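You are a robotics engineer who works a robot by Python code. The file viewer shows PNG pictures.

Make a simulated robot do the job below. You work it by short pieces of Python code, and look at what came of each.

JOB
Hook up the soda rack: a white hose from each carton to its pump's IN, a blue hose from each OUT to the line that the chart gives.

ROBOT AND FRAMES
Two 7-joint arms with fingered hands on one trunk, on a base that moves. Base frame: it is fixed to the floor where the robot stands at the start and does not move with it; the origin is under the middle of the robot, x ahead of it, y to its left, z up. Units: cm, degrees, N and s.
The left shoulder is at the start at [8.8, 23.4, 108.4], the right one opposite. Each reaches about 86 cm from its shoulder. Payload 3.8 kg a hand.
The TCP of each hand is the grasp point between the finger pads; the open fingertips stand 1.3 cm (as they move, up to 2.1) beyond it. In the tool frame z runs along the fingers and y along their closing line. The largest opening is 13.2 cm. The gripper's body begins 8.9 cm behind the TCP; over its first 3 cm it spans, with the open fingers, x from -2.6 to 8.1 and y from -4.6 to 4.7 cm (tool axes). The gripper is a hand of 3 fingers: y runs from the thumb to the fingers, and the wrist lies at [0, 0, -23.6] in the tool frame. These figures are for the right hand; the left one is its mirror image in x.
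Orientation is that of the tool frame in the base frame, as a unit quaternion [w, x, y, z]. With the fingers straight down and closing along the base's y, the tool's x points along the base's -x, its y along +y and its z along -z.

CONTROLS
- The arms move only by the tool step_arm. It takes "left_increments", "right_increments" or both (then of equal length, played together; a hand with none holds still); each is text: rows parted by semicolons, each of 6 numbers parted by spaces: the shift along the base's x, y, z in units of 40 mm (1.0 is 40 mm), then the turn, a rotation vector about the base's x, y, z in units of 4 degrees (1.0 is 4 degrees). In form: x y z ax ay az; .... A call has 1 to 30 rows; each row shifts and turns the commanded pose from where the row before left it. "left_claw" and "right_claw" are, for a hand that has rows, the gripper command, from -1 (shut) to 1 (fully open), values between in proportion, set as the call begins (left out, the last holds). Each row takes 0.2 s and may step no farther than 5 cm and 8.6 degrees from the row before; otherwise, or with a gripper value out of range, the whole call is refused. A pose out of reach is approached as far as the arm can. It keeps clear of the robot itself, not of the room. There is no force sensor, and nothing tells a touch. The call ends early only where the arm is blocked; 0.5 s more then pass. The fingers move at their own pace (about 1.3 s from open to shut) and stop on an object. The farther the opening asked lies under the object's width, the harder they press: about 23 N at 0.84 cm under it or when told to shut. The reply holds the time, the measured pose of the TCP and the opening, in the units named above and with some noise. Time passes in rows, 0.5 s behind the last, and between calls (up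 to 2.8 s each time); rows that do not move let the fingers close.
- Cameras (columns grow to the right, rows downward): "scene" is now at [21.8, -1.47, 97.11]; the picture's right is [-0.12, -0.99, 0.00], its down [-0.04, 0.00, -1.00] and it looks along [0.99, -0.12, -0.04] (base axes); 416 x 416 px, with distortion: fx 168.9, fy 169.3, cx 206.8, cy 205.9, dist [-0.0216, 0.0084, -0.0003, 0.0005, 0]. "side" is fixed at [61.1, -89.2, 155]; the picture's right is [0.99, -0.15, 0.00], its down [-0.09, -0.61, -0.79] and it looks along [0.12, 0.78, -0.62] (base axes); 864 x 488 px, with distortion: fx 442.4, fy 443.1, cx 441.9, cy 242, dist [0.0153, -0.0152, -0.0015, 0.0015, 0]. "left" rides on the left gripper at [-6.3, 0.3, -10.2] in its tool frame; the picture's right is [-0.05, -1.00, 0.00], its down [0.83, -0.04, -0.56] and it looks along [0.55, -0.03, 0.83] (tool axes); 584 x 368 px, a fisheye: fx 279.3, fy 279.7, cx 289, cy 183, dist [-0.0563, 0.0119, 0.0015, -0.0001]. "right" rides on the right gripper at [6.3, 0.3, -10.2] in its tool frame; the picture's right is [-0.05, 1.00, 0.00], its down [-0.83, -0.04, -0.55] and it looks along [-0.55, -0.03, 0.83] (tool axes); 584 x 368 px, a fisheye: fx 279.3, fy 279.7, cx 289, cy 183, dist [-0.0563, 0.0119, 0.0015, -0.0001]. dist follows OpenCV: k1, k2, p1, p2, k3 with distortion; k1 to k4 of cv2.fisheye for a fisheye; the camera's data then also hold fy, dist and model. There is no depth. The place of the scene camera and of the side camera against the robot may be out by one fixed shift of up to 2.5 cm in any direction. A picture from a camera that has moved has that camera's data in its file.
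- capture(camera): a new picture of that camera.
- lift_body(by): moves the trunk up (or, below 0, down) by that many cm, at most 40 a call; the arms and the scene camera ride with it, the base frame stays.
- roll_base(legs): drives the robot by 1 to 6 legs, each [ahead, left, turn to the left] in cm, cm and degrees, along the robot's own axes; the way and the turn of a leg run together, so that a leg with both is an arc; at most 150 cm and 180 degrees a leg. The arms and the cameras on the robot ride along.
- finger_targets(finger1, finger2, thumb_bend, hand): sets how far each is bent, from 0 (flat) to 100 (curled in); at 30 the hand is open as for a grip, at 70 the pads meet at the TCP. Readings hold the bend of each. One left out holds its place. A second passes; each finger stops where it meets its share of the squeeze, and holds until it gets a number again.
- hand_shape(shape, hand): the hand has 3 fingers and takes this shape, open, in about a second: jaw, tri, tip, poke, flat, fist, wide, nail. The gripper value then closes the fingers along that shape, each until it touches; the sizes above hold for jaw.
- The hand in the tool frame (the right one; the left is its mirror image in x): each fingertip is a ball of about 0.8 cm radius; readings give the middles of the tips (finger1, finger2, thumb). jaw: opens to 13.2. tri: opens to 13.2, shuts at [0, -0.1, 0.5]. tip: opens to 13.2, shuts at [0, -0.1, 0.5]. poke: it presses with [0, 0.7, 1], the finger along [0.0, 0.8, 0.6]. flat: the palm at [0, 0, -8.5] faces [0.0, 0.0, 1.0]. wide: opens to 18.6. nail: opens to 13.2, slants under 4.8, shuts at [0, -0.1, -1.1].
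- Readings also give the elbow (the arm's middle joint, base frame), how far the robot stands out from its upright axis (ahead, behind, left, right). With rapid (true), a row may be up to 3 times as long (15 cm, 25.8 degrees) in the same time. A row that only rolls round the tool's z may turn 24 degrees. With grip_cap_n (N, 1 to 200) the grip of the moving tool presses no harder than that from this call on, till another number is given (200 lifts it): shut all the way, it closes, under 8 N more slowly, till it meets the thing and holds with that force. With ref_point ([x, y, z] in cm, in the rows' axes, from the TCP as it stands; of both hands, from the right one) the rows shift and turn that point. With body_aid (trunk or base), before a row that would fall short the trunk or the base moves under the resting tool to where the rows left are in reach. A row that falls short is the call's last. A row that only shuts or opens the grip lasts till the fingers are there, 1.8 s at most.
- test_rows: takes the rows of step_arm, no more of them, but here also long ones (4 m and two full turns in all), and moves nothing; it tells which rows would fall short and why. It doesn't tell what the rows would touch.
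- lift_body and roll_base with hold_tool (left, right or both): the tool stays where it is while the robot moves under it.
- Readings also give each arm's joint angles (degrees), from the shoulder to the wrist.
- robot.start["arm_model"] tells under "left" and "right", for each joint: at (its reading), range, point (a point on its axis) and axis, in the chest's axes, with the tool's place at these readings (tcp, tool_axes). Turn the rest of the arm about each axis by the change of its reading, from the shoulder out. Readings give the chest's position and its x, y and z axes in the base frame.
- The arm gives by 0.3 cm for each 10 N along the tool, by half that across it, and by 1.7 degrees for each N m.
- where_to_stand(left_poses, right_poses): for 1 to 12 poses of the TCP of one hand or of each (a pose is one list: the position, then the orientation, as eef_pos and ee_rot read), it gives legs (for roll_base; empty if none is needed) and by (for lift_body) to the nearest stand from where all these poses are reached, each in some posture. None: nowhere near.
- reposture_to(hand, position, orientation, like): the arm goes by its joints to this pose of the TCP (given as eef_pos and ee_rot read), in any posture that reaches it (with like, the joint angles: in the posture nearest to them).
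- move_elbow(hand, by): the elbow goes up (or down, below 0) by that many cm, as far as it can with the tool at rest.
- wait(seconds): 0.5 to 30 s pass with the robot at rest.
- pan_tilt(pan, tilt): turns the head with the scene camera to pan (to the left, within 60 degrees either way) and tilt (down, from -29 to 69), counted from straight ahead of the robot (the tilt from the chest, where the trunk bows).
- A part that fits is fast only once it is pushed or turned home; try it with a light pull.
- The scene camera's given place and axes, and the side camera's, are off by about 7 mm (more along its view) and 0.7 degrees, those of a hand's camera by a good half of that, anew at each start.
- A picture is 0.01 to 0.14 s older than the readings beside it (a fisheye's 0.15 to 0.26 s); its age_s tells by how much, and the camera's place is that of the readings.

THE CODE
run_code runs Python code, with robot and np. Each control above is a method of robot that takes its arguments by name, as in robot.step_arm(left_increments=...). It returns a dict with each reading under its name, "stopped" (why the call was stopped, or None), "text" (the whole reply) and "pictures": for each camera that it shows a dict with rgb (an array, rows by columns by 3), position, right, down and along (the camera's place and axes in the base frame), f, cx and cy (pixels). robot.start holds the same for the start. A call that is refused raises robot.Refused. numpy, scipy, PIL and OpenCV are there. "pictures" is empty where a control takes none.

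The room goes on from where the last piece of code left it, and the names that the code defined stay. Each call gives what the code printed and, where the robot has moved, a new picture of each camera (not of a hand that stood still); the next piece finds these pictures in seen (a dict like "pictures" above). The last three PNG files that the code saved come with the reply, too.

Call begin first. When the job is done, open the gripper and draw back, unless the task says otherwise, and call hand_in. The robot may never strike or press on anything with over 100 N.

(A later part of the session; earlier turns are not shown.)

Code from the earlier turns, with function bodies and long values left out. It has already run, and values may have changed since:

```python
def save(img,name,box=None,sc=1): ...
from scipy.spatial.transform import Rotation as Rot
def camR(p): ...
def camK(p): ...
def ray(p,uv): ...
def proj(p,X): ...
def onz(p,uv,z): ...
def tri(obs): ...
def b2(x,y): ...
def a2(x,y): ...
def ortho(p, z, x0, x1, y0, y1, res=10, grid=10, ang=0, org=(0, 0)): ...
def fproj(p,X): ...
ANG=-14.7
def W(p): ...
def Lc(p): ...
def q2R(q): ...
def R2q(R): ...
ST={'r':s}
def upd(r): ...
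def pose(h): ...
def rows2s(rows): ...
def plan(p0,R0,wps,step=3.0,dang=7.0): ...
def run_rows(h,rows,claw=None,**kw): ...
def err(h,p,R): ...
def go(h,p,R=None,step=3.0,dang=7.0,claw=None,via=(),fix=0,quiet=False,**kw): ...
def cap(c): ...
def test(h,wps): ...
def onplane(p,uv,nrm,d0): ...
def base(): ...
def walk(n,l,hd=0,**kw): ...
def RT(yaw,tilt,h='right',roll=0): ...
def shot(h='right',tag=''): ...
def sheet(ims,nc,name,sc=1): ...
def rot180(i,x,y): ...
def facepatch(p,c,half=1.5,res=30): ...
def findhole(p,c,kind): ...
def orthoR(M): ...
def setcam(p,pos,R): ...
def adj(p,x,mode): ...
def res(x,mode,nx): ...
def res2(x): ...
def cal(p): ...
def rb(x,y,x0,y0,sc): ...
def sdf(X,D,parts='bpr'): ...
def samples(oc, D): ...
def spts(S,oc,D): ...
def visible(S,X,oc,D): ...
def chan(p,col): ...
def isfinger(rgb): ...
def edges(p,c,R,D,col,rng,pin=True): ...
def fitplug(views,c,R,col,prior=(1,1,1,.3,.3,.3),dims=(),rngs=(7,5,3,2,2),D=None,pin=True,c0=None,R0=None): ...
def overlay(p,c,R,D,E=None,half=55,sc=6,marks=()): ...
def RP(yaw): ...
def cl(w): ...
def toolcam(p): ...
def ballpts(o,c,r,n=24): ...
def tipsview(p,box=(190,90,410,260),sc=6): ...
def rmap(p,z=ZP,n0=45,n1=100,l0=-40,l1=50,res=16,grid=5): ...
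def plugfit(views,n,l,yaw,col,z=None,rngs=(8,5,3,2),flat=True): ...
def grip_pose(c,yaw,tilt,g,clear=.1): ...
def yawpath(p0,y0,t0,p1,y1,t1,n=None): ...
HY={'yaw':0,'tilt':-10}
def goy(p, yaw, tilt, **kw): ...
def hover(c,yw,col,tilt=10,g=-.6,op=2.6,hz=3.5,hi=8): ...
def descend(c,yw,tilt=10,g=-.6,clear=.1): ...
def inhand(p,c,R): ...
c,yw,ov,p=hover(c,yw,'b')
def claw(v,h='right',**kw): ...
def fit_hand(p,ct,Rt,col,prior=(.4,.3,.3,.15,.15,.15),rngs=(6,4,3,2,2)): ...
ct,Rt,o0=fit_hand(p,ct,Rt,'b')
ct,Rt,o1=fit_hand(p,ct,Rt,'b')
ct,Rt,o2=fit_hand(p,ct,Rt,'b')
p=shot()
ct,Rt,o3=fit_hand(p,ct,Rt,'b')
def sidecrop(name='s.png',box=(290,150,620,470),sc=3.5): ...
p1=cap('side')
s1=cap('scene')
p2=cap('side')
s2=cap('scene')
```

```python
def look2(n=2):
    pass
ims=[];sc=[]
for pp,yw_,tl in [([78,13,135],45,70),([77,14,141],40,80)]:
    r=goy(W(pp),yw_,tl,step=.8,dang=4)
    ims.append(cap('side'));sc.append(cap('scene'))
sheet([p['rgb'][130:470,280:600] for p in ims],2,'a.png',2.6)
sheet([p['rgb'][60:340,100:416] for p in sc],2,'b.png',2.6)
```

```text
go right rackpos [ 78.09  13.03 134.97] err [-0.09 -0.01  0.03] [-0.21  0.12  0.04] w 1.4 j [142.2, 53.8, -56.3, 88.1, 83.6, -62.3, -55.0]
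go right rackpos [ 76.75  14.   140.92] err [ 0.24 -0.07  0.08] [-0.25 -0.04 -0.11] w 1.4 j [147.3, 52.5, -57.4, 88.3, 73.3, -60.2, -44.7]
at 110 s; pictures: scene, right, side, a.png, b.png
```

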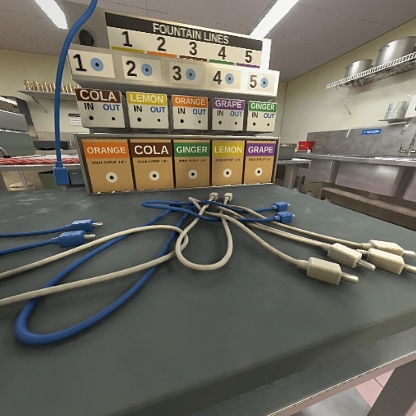

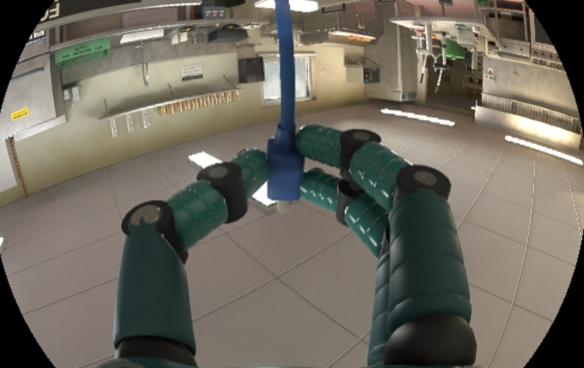

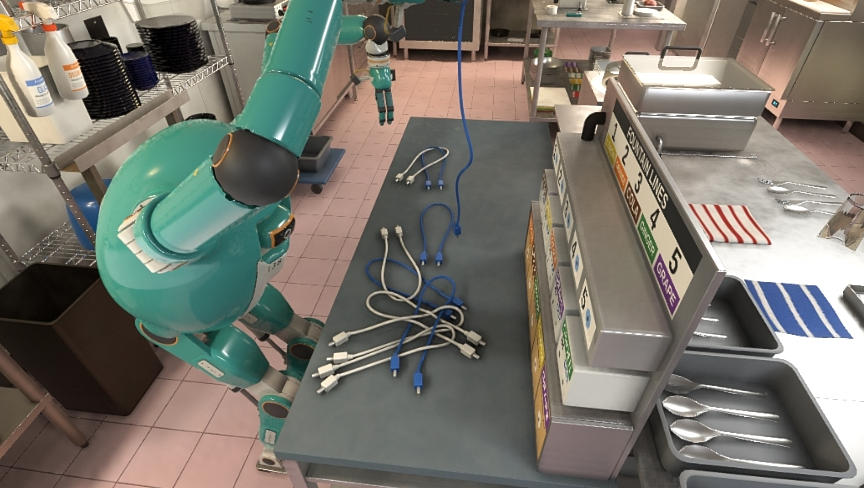

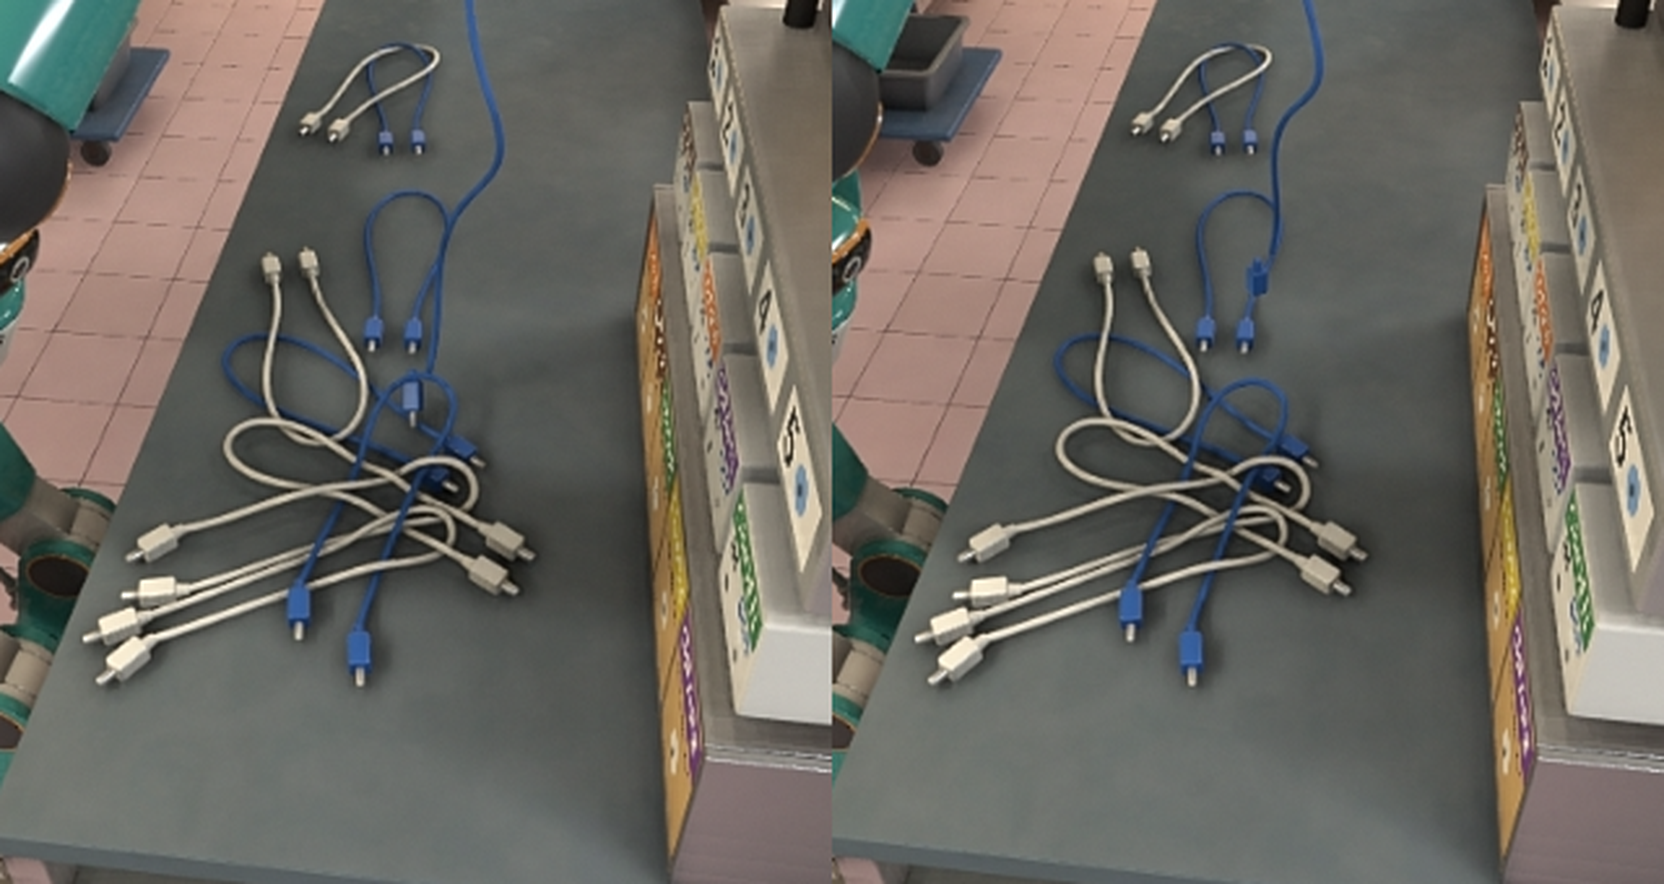

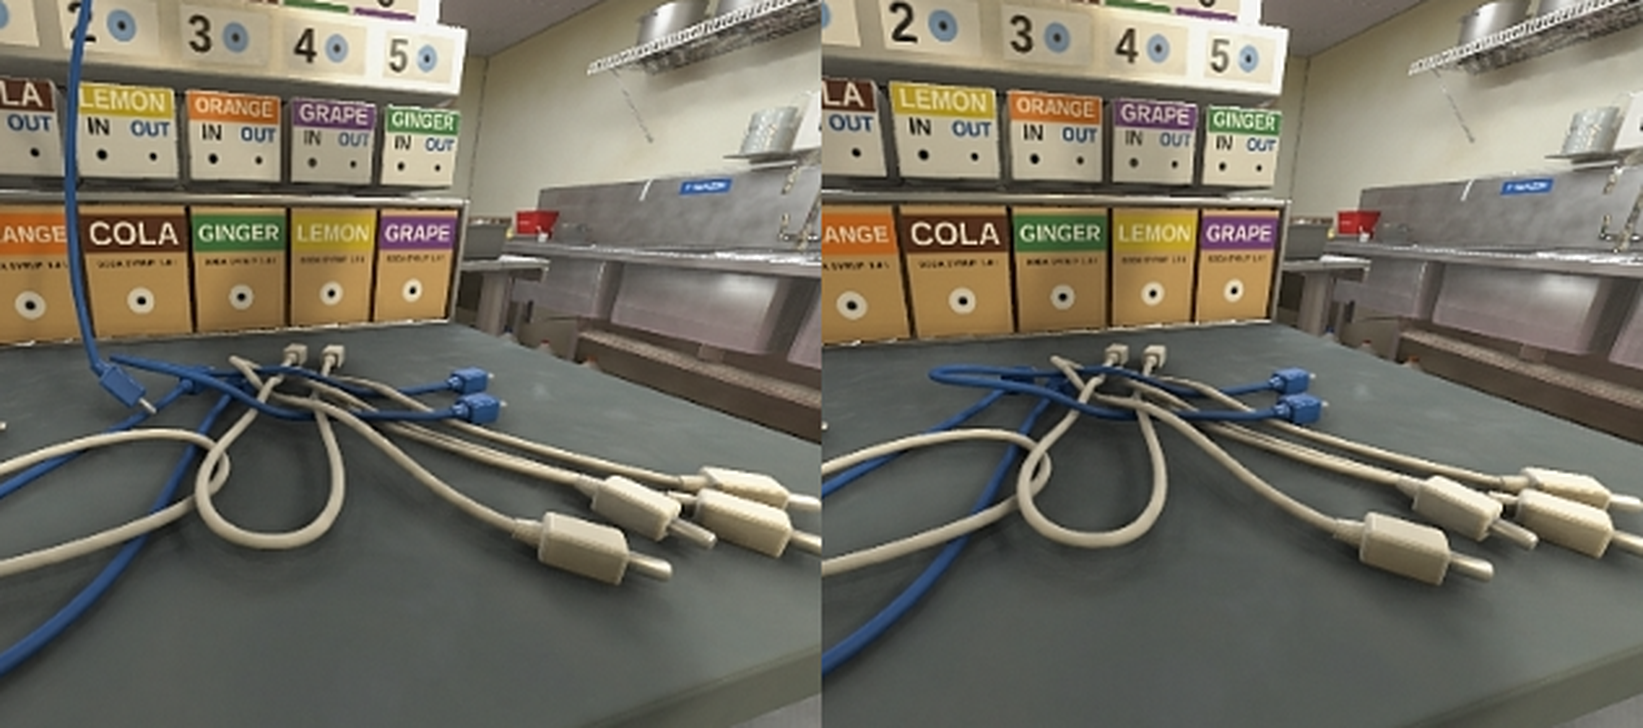

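```python
ps=seen['side']
for n,uv in dict(dollywheel=(317,192),dolly2=(342,150),shelfleg=(268,205),bin=(128,412),counter=(315,135)).items(): print(n,Lc(onz(ps,uv,0)))
r=upd(robot.pan_tilt(pan=60,tilt=35));s1=cap('scene');l1=cap('left')
save(s1['rgb'],'a.png',None,2.5);save(ortho(ps,0,-60,110,-60,220,5,20,ANG),'b.png')
print(r['stands out'],Lc(r['left_elbow']))
```

```text
dollywheel [-27.41 170.98   0.  ]
dolly2 [-28.23 232.67   0.  ]
shelfleg [-53.25 152.42   0.  ]
bin [-47.23   8.94   0.  ]
counter [-57.88 256.68   0.  ]
[57.8, 28.0, 59.6, 39.3] [ 23.    58.14 120.94]
at 115 s; pictures: scene, side, a.png, b.png
```

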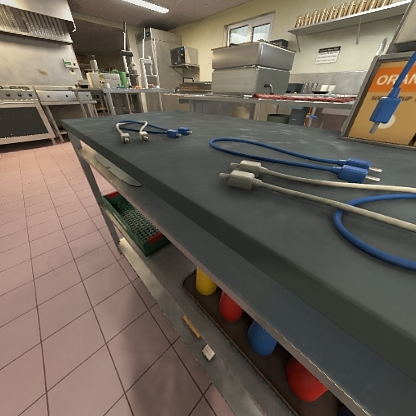

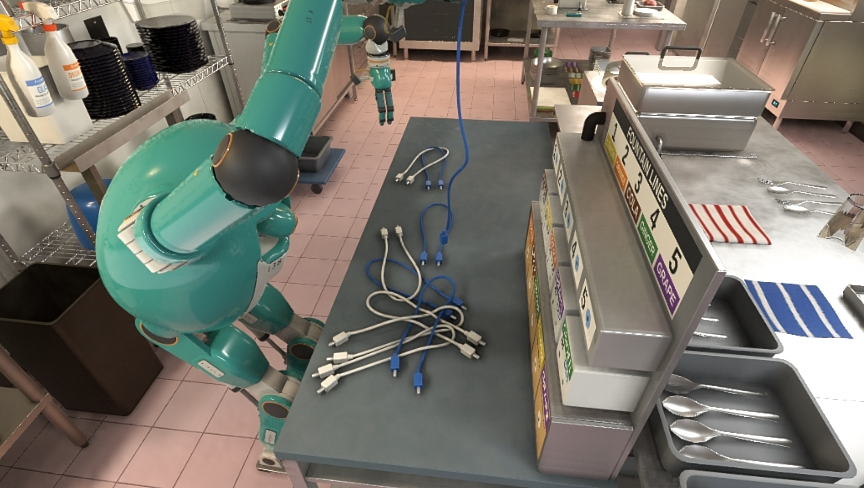

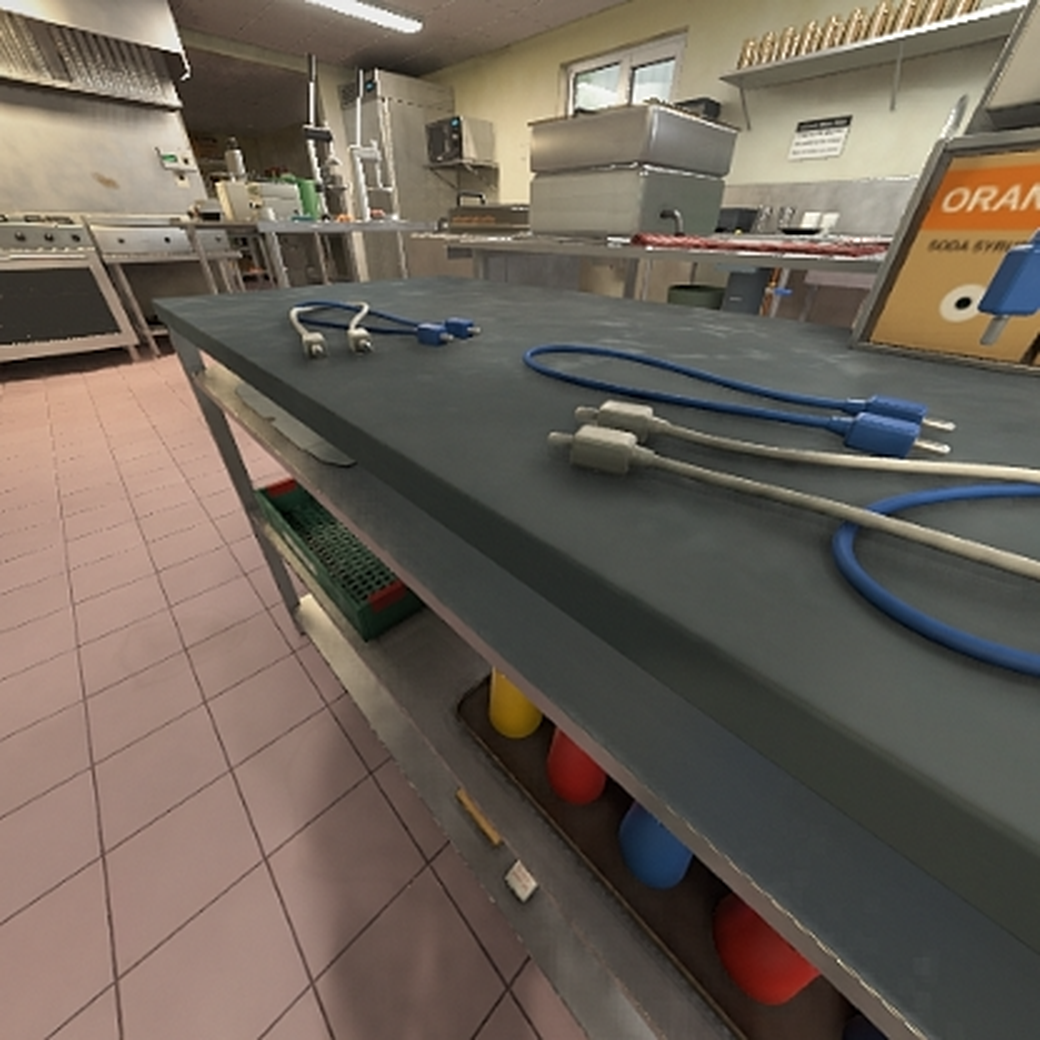

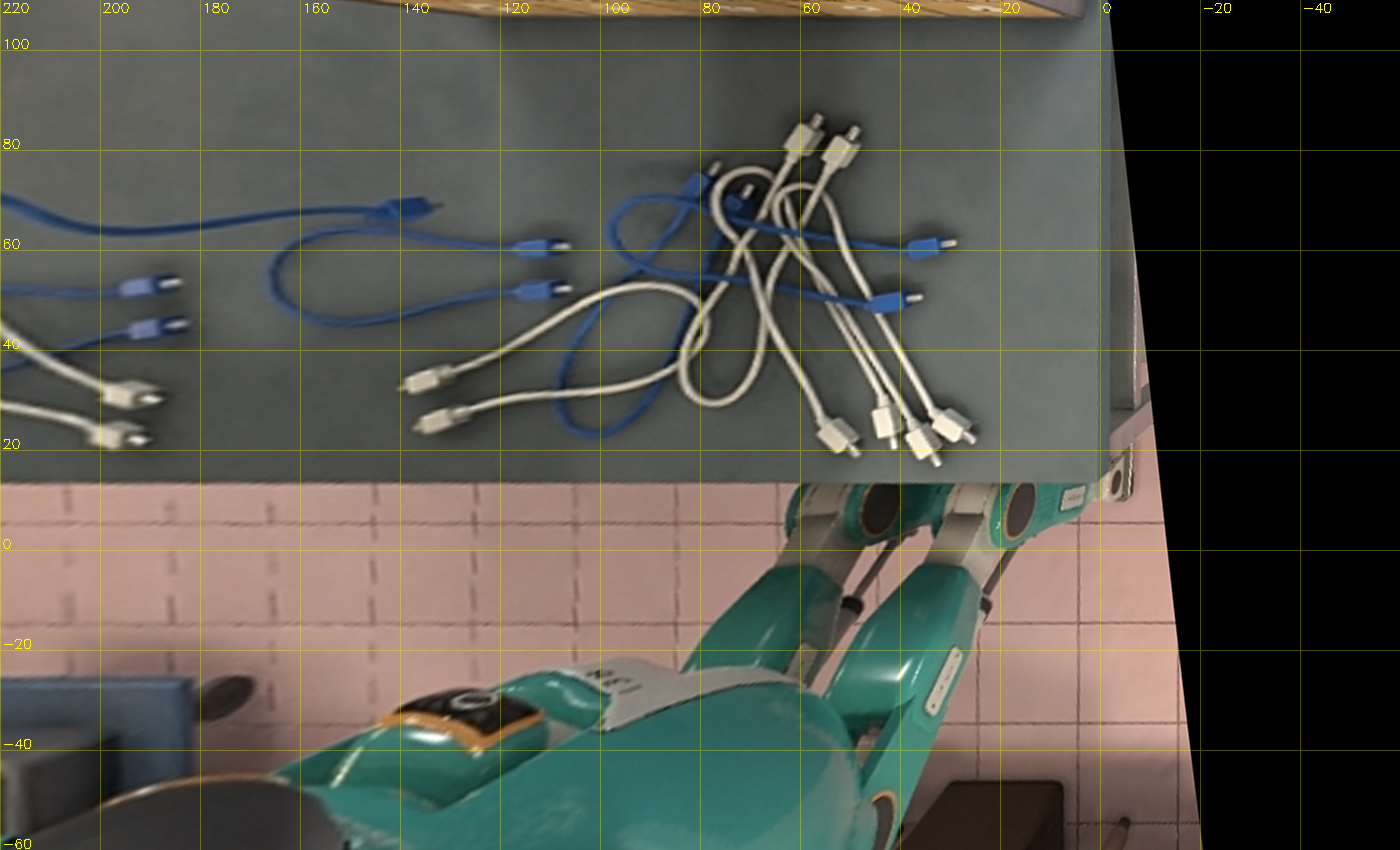

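```python
upd(robot.pan_tilt(pan=-20,tilt=20))
r=walk(20.5,32)
print(Lc(pose('right')[0]))
r=goy(W([84,38,138]),30,75,step=1.5)
r=walk(20.5,55,25,hold_tool='right')
print(Lc(pose('right')[0]),r['right_joint angles'],Lc(pose('left')[0]))
upd(robot.wait(seconds=5))
print(test('right',yawpath(pose('right')[0],HY['yaw'],HY['tilt'],W([87,48,115]),60,45)+yawpath(W([87,48,115]),60,45,W([90,76,80.9]),70,10))['text'])
```

```text
base (array([20.84, 32.08]), 0.1999999999999993)
[ 75.77  39.74 140.87]
go right rackpos [ 83.91  38.   137.98] err [ 0.08 -0.02  0.02] [ 0.07  0.25 -0.12] w 1.37 j [146.1, 47.1, -61.7, 76.2, 69.3, -62.9, -47.4]
base (array([20.  , 55.17]), 25.7)
[ 83.9   38.68 138.09] [135.2, 109.4, -49.1, 97.7, 90.9, -73.3, -68.3] [ 27.97 109.76 102.06]
every row is in reach
right fingertips at the last pose, as now bent (base frame): [[104.6, 50.6, 80.1], [106.0, 52.5, 80.5], [107.5, 49.9, 80.5]]
at 135 s; pictures: scene, right, left, side
```

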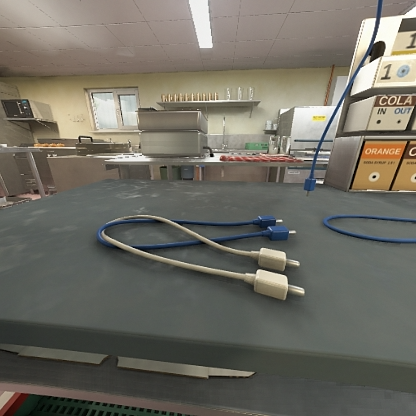

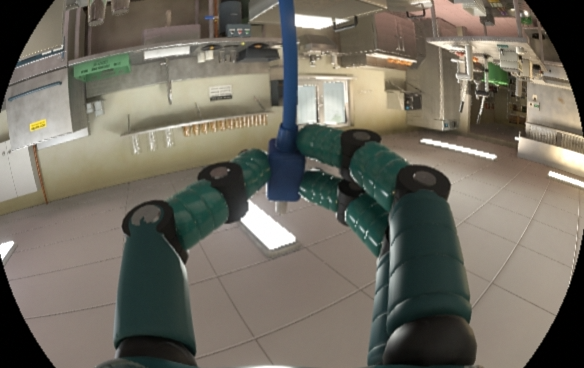

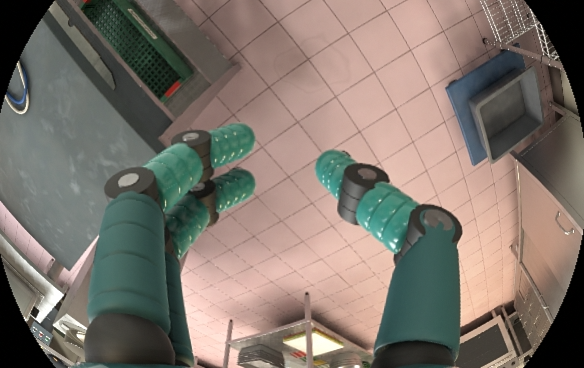

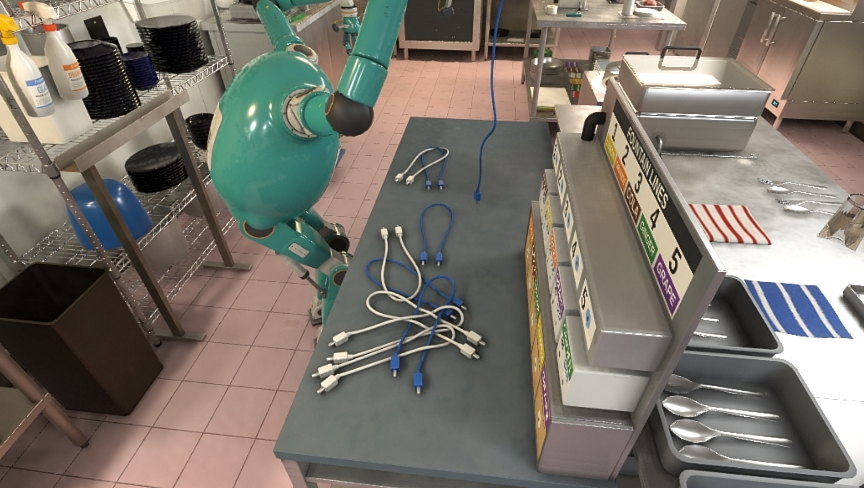

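```python
r=goy(W([86,47,129]),45,65,step=1.5)
r=goy(W([89,64,107]),65,35,step=1.5);p1=cap('side');s1=cap('scene')
r=goy(W([92,77,84]),70,10,step=1.5)
r=goy(W([92,77,80.95]),70,10,step=.8);p2=cap('side');s2=cap('scene')
sheet([p['rgb'][90:300,370:600] for p in(p1,p2)],2,'a.png',3.5)
```

```text
go right rackpos [ 85.97  47.09 128.9 ] err [ 0.01 -0.09  0.1 ] [ 0.16 -0.18  0.12] w 1.38 j [126.2, 105.7, -53.8, 98.1, 103.3, -65.6, -77.8]
go right rackpos [ 88.96  63.86 107.09] err [ 0.08  0.12 -0.09] [ 0.01 -0.01 -0.09] w 1.37 j [118.9, 75.3, -66.3, 82.0, 103.5, -72.6, -92.9]
go right rackpos [91.91 76.14 85.21] err [ 0.31  0.8  -1.21] [-1.13  1.18  0.5 ] w 1.2 j [115.4, 22.7, -69.2, 11.6, 90.4, -80.5, -121.0]
go right rackpos [91.49 76.26 84.59] err [ 0.68  0.58 -3.64] [-0.86  0.94  0.39] w 1.18 j [113.9, 22.2, -63.5, 11.8, 84.6, -80.5, -120.9]
at 147 s; pictures: scene, right, side, a.png
```

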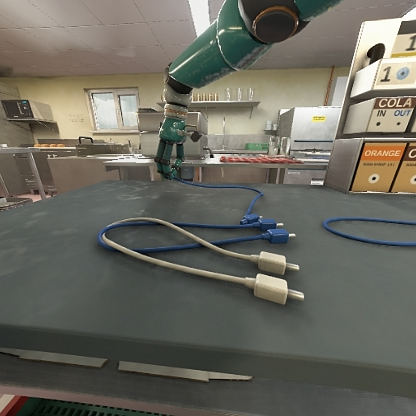

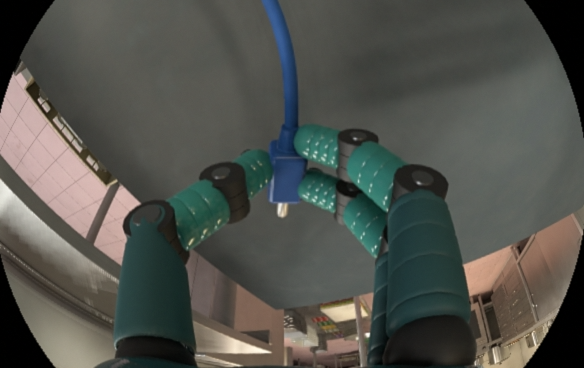

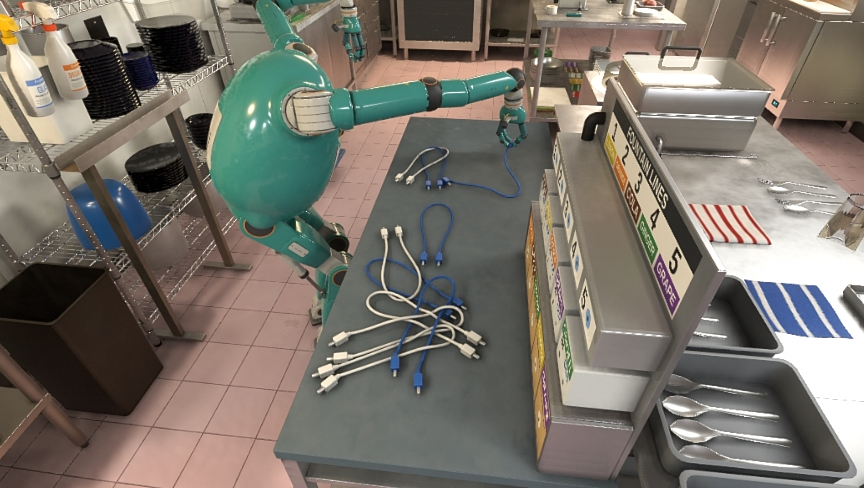

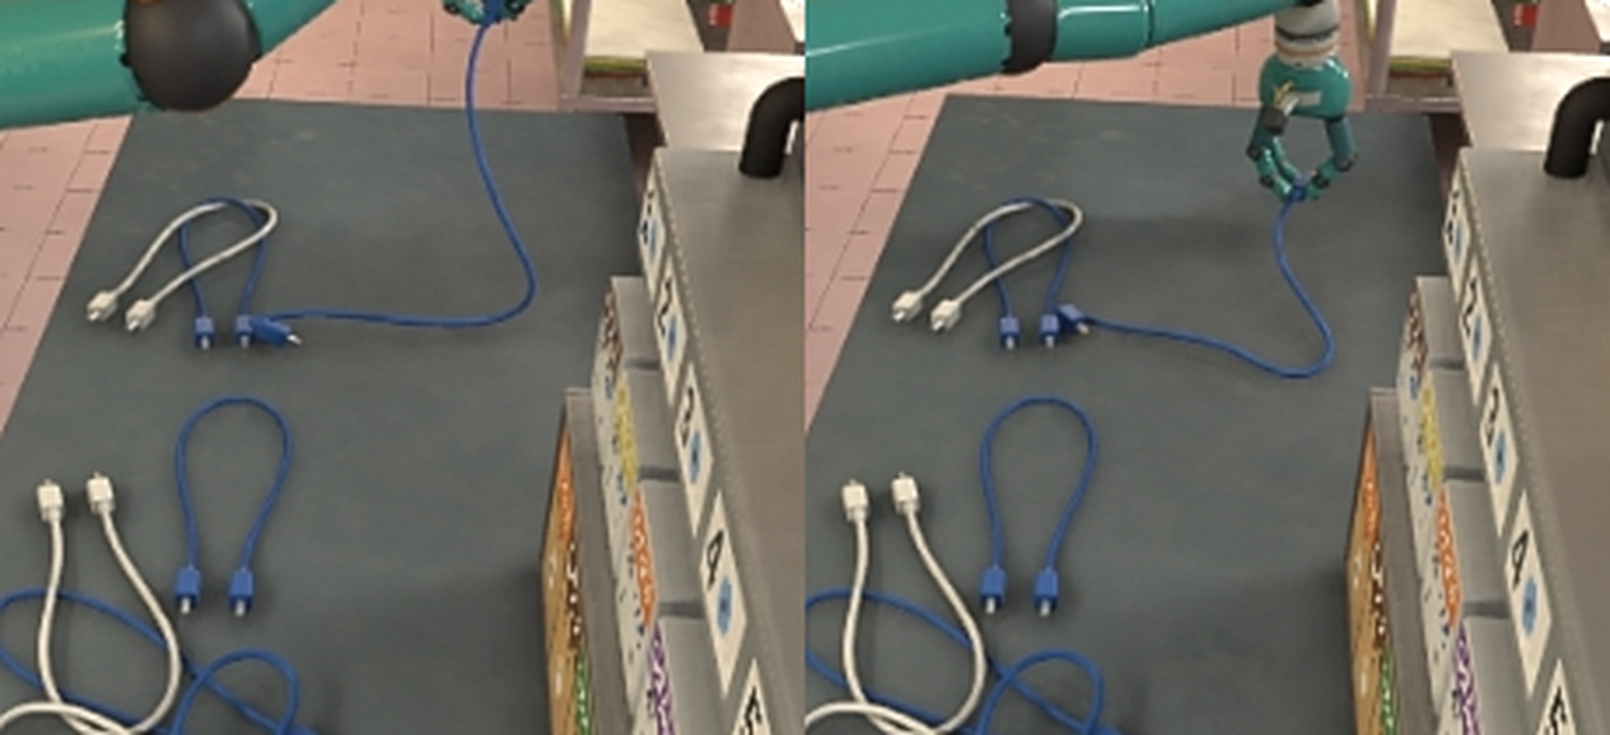

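```python
print(r['text'])
p=shot();ct,Rt,o=fit_hand(p,ct,Rt,'b',rngs=(8,6,4,3,2));print(p['tips'])
save(tipsview(p),'a.png');save(o,'b.png')
```

```text
t: 146.8
left_eef_pos: [54.87, 99.1, 102.06]
left_ee_rot: [0.002, 0.953, 0.302, 0.001]
left_gripper_width: 2.55
left_shape: jaw
left_bend: [62.0, 62.0, 62.0]
left_fingertips: [[-1.22, 2.16, 0.49], [1.21, 2.09, 0.54], [0.01, -2.3, 0.44]]
left_joint angles: [96.6, 133.1, -57.0, 120.5, 120.4, -94.9, -48.0]
left_elbow: [25.25, 100.05, 121.67]
right_eef_pos: [107.85, 50.55, 84.59]
right_ee_rot: [0.088, -0.459, 0.883, 0.043]
right_gripper_width: 1.18
right_shape: jaw
right_bend: [68.0, 68.0, 67.0]
right_fingertips: [[1.22, 1.17, 0.46], [-1.27, 1.23, 0.52], [-0.03, -1.25, 0.33]]
right_joint angles: [113.9, 22.2, -63.5, 11.8, 84.6, -80.5, -120.9]
right_elbow: [76.79, 36.71, 107.86]
right hand out of reach, approached as far as the arm can: row 2 (row 2: the arm is stretched; short by 0.8 cm and 0.0 degrees)
right joints allow a turn about the tool's z of: [290.0, -50.0]
trunk travel left (down, up): [-37.8, 10.4]
robot x, y, heading: [33.34, 48.29, 11.0]
stands out: [78.1, 28.0, 59.7, 30.3]
chest position: [37.27, 49.06, 108.02]
chest axes: [[0.8809, 0.1699, -0.4417], [-0.1895, 0.9819, -0.0002], [0.4336, 0.0839, 0.8972]]
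head pan, tilt: [-19.9, 20.1]
in hand [-0.92  0.07  1.17] ypr vs nominal [-6.42 -5.91 -0.63] n 30 rms 0.23 sd [0.1  0.01 0.11 0.02 0.02 0.01] tip [-3.68 -0.24  1.37]
[[1.11, 1.29, 0.5], [-1.27, 1.23, 0.52], [0.03, -1.24, 0.3]]
at 147 s; pictures: scene, side, a.png, b.png
```

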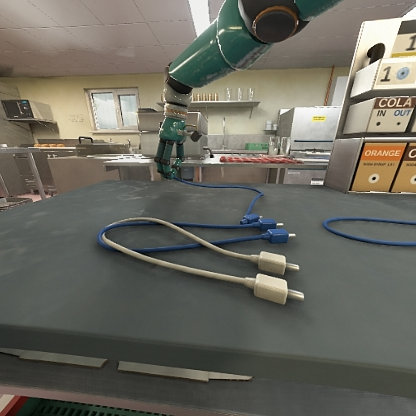

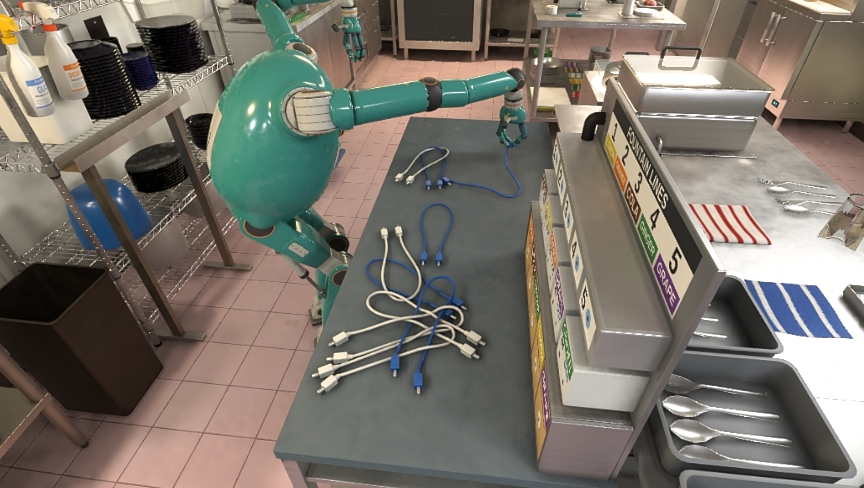

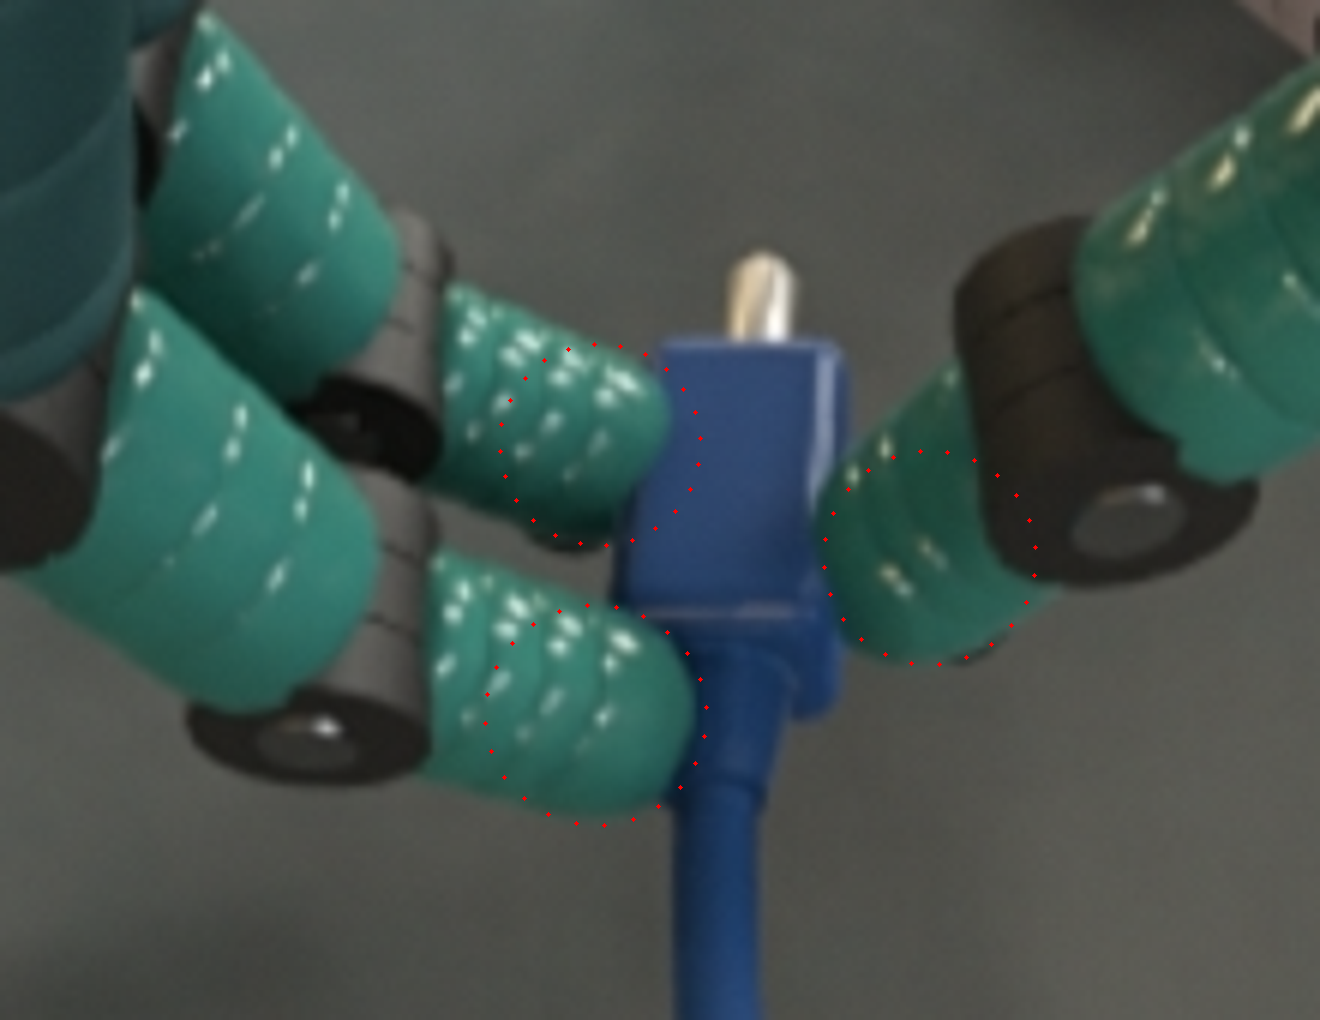

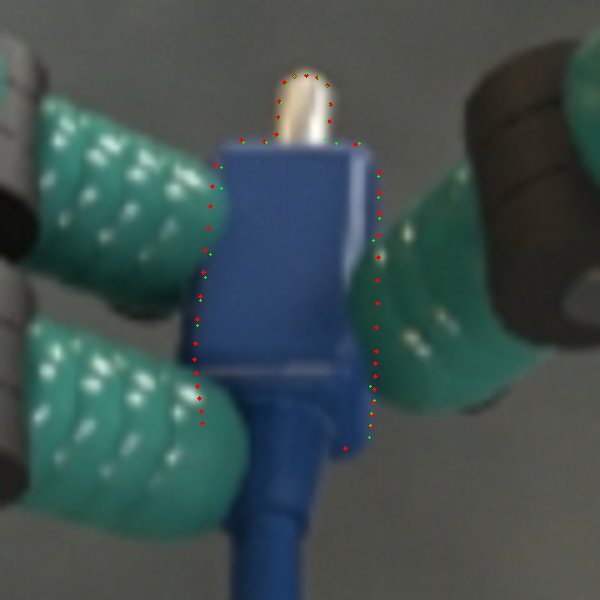

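```python
def upd(r):
    ST['r']=r
    if r.get('stopped'): print('STOPPED:',r['stopped'])
    for ln in r['text'].split('\n'):
        if 'reach' in ln or 'blocked' in ln and not r.get('stopped'): print('!!',ln); r['stopped']=r['stopped'] or ln
    return r
r=goy(W([87,76,84]),70,10,step=1.5,fix=1)
r=goy(W([87,76,81.3]),70,10,step=.8)
r=claw(cl(3.2))
r=goy(W([85,73,92]),70,10,step=2)
r=goy(W([76,55,100]),20,0,claw=1)
p=cal(shot());save(rmap(p,n0=45,n1=110,l0=15,l1=105),'a.png')
```

```text
go right rackpos [87.15 75.96 84.04] err [-0.13  0.08 -0.04] [ 0.13 -0.34 -0.21] w 1.17 j [107.0, 35.6, -64.0, 48.1, 83.0, -83.3, -99.8]
go right rackpos [86.86 75.82 81.2 ] err [0.18 0.14 0.1 ] [0.05 0.26 0.03] w 1.17 j [104.3, 35.4, -64.3, 49.4, 81.5, -80.7, -99.0]
go right rackpos [85.24 72.96 91.95] err [-0.22  0.1   0.05] [-0.46 -0.   -0.02] w 3.23 j [110.3, 45.5, -61.5, 63.1, 86.5, -90.6, -92.7]
go right rackpos [ 75.78  55.25 100.15] err [ 0.15 -0.3  -0.15] [ 0.35 -0.1   0.26] w 13.13 j [111.5, 74.5, -59.9, 100.1, 103.2, -105.1, -30.0]
at 156 s; pictures: scene, right, side, a.png
```

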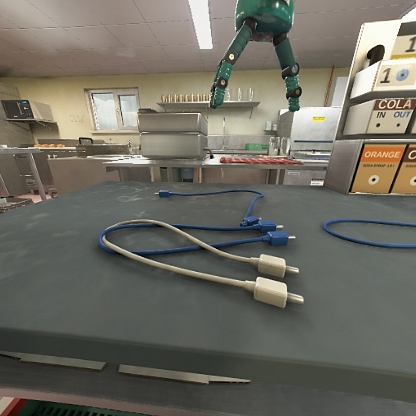

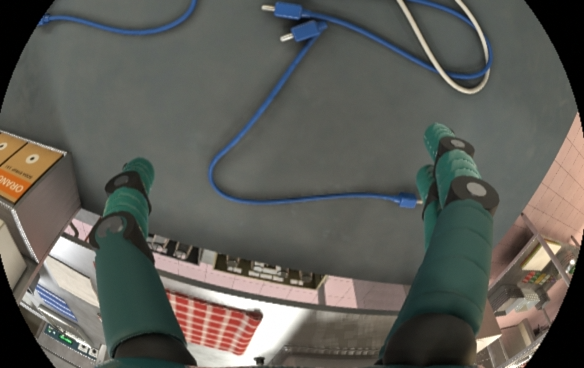

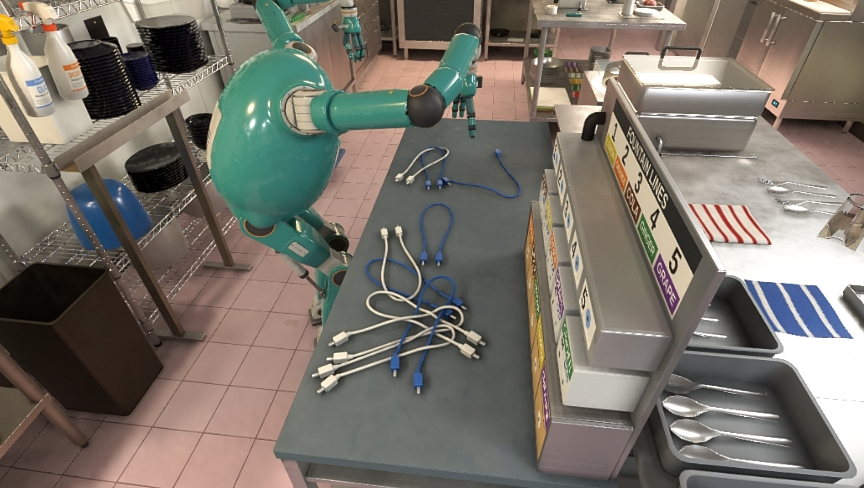

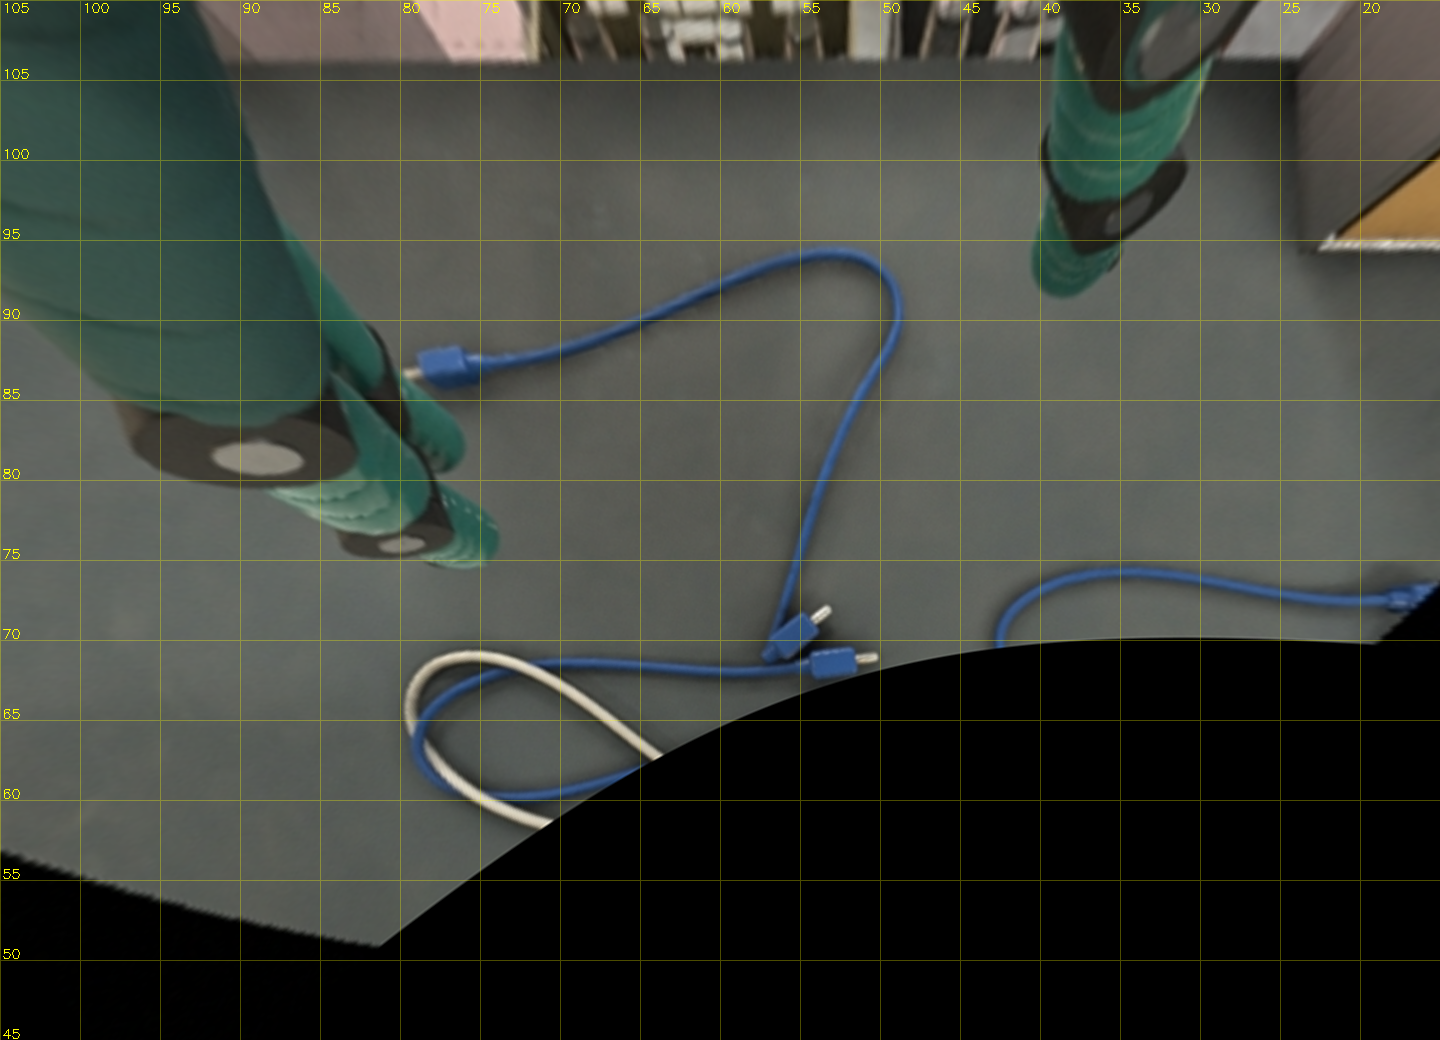

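```python
r=goy(W([62,50,104]),20,0)
r=walk(20.5,14,0)
HY['yaw']=20-25.7
r=goy(W([70,-2,100]),0,-10);pa=cal(shot())
r=goy(W([73,6,92]),-45,10);pb=cal(shot())
save(rmap(pa),'a.png');save(pb['rgb'][::-1,::-1].copy(),'b.png',None,2.6)
```

```text
go right rackpos [ 62.   49.7 103.9] err [0.08 0.29 0.1 ] [-0.36  0.33  0.14] w 13.13 j [116.3, 88.0, -50.4, 127.5, 122.1, -105.5, -10.4]
STOPPED: stopped in leg 1: the robot was blocked (the scanner: something stands in the base's way); the commanded pose is now the measured one
base (array([22.48, 39.9 ]), 15.899999999999999)
go right rackpos [ 69.87  -1.99 100.07] err [ 0.12 -0.04 -0.07] [ 0.05  0.39 -0.16] w 13.13 j [96.8, 120.7, -64.1, 97.9, 114.4, -105.0, -68.6]
go right rackpos [73.21  6.13 91.91] err [-0.24 -0.07  0.09] [-0.23 -0.08  0.01] w 13.13 j [89.6, 117.9, -63.3, 121.5, 98.3, -81.1, 0.7]
at 169 s; pictures: scene, right, left, side, a.png, b.png
```

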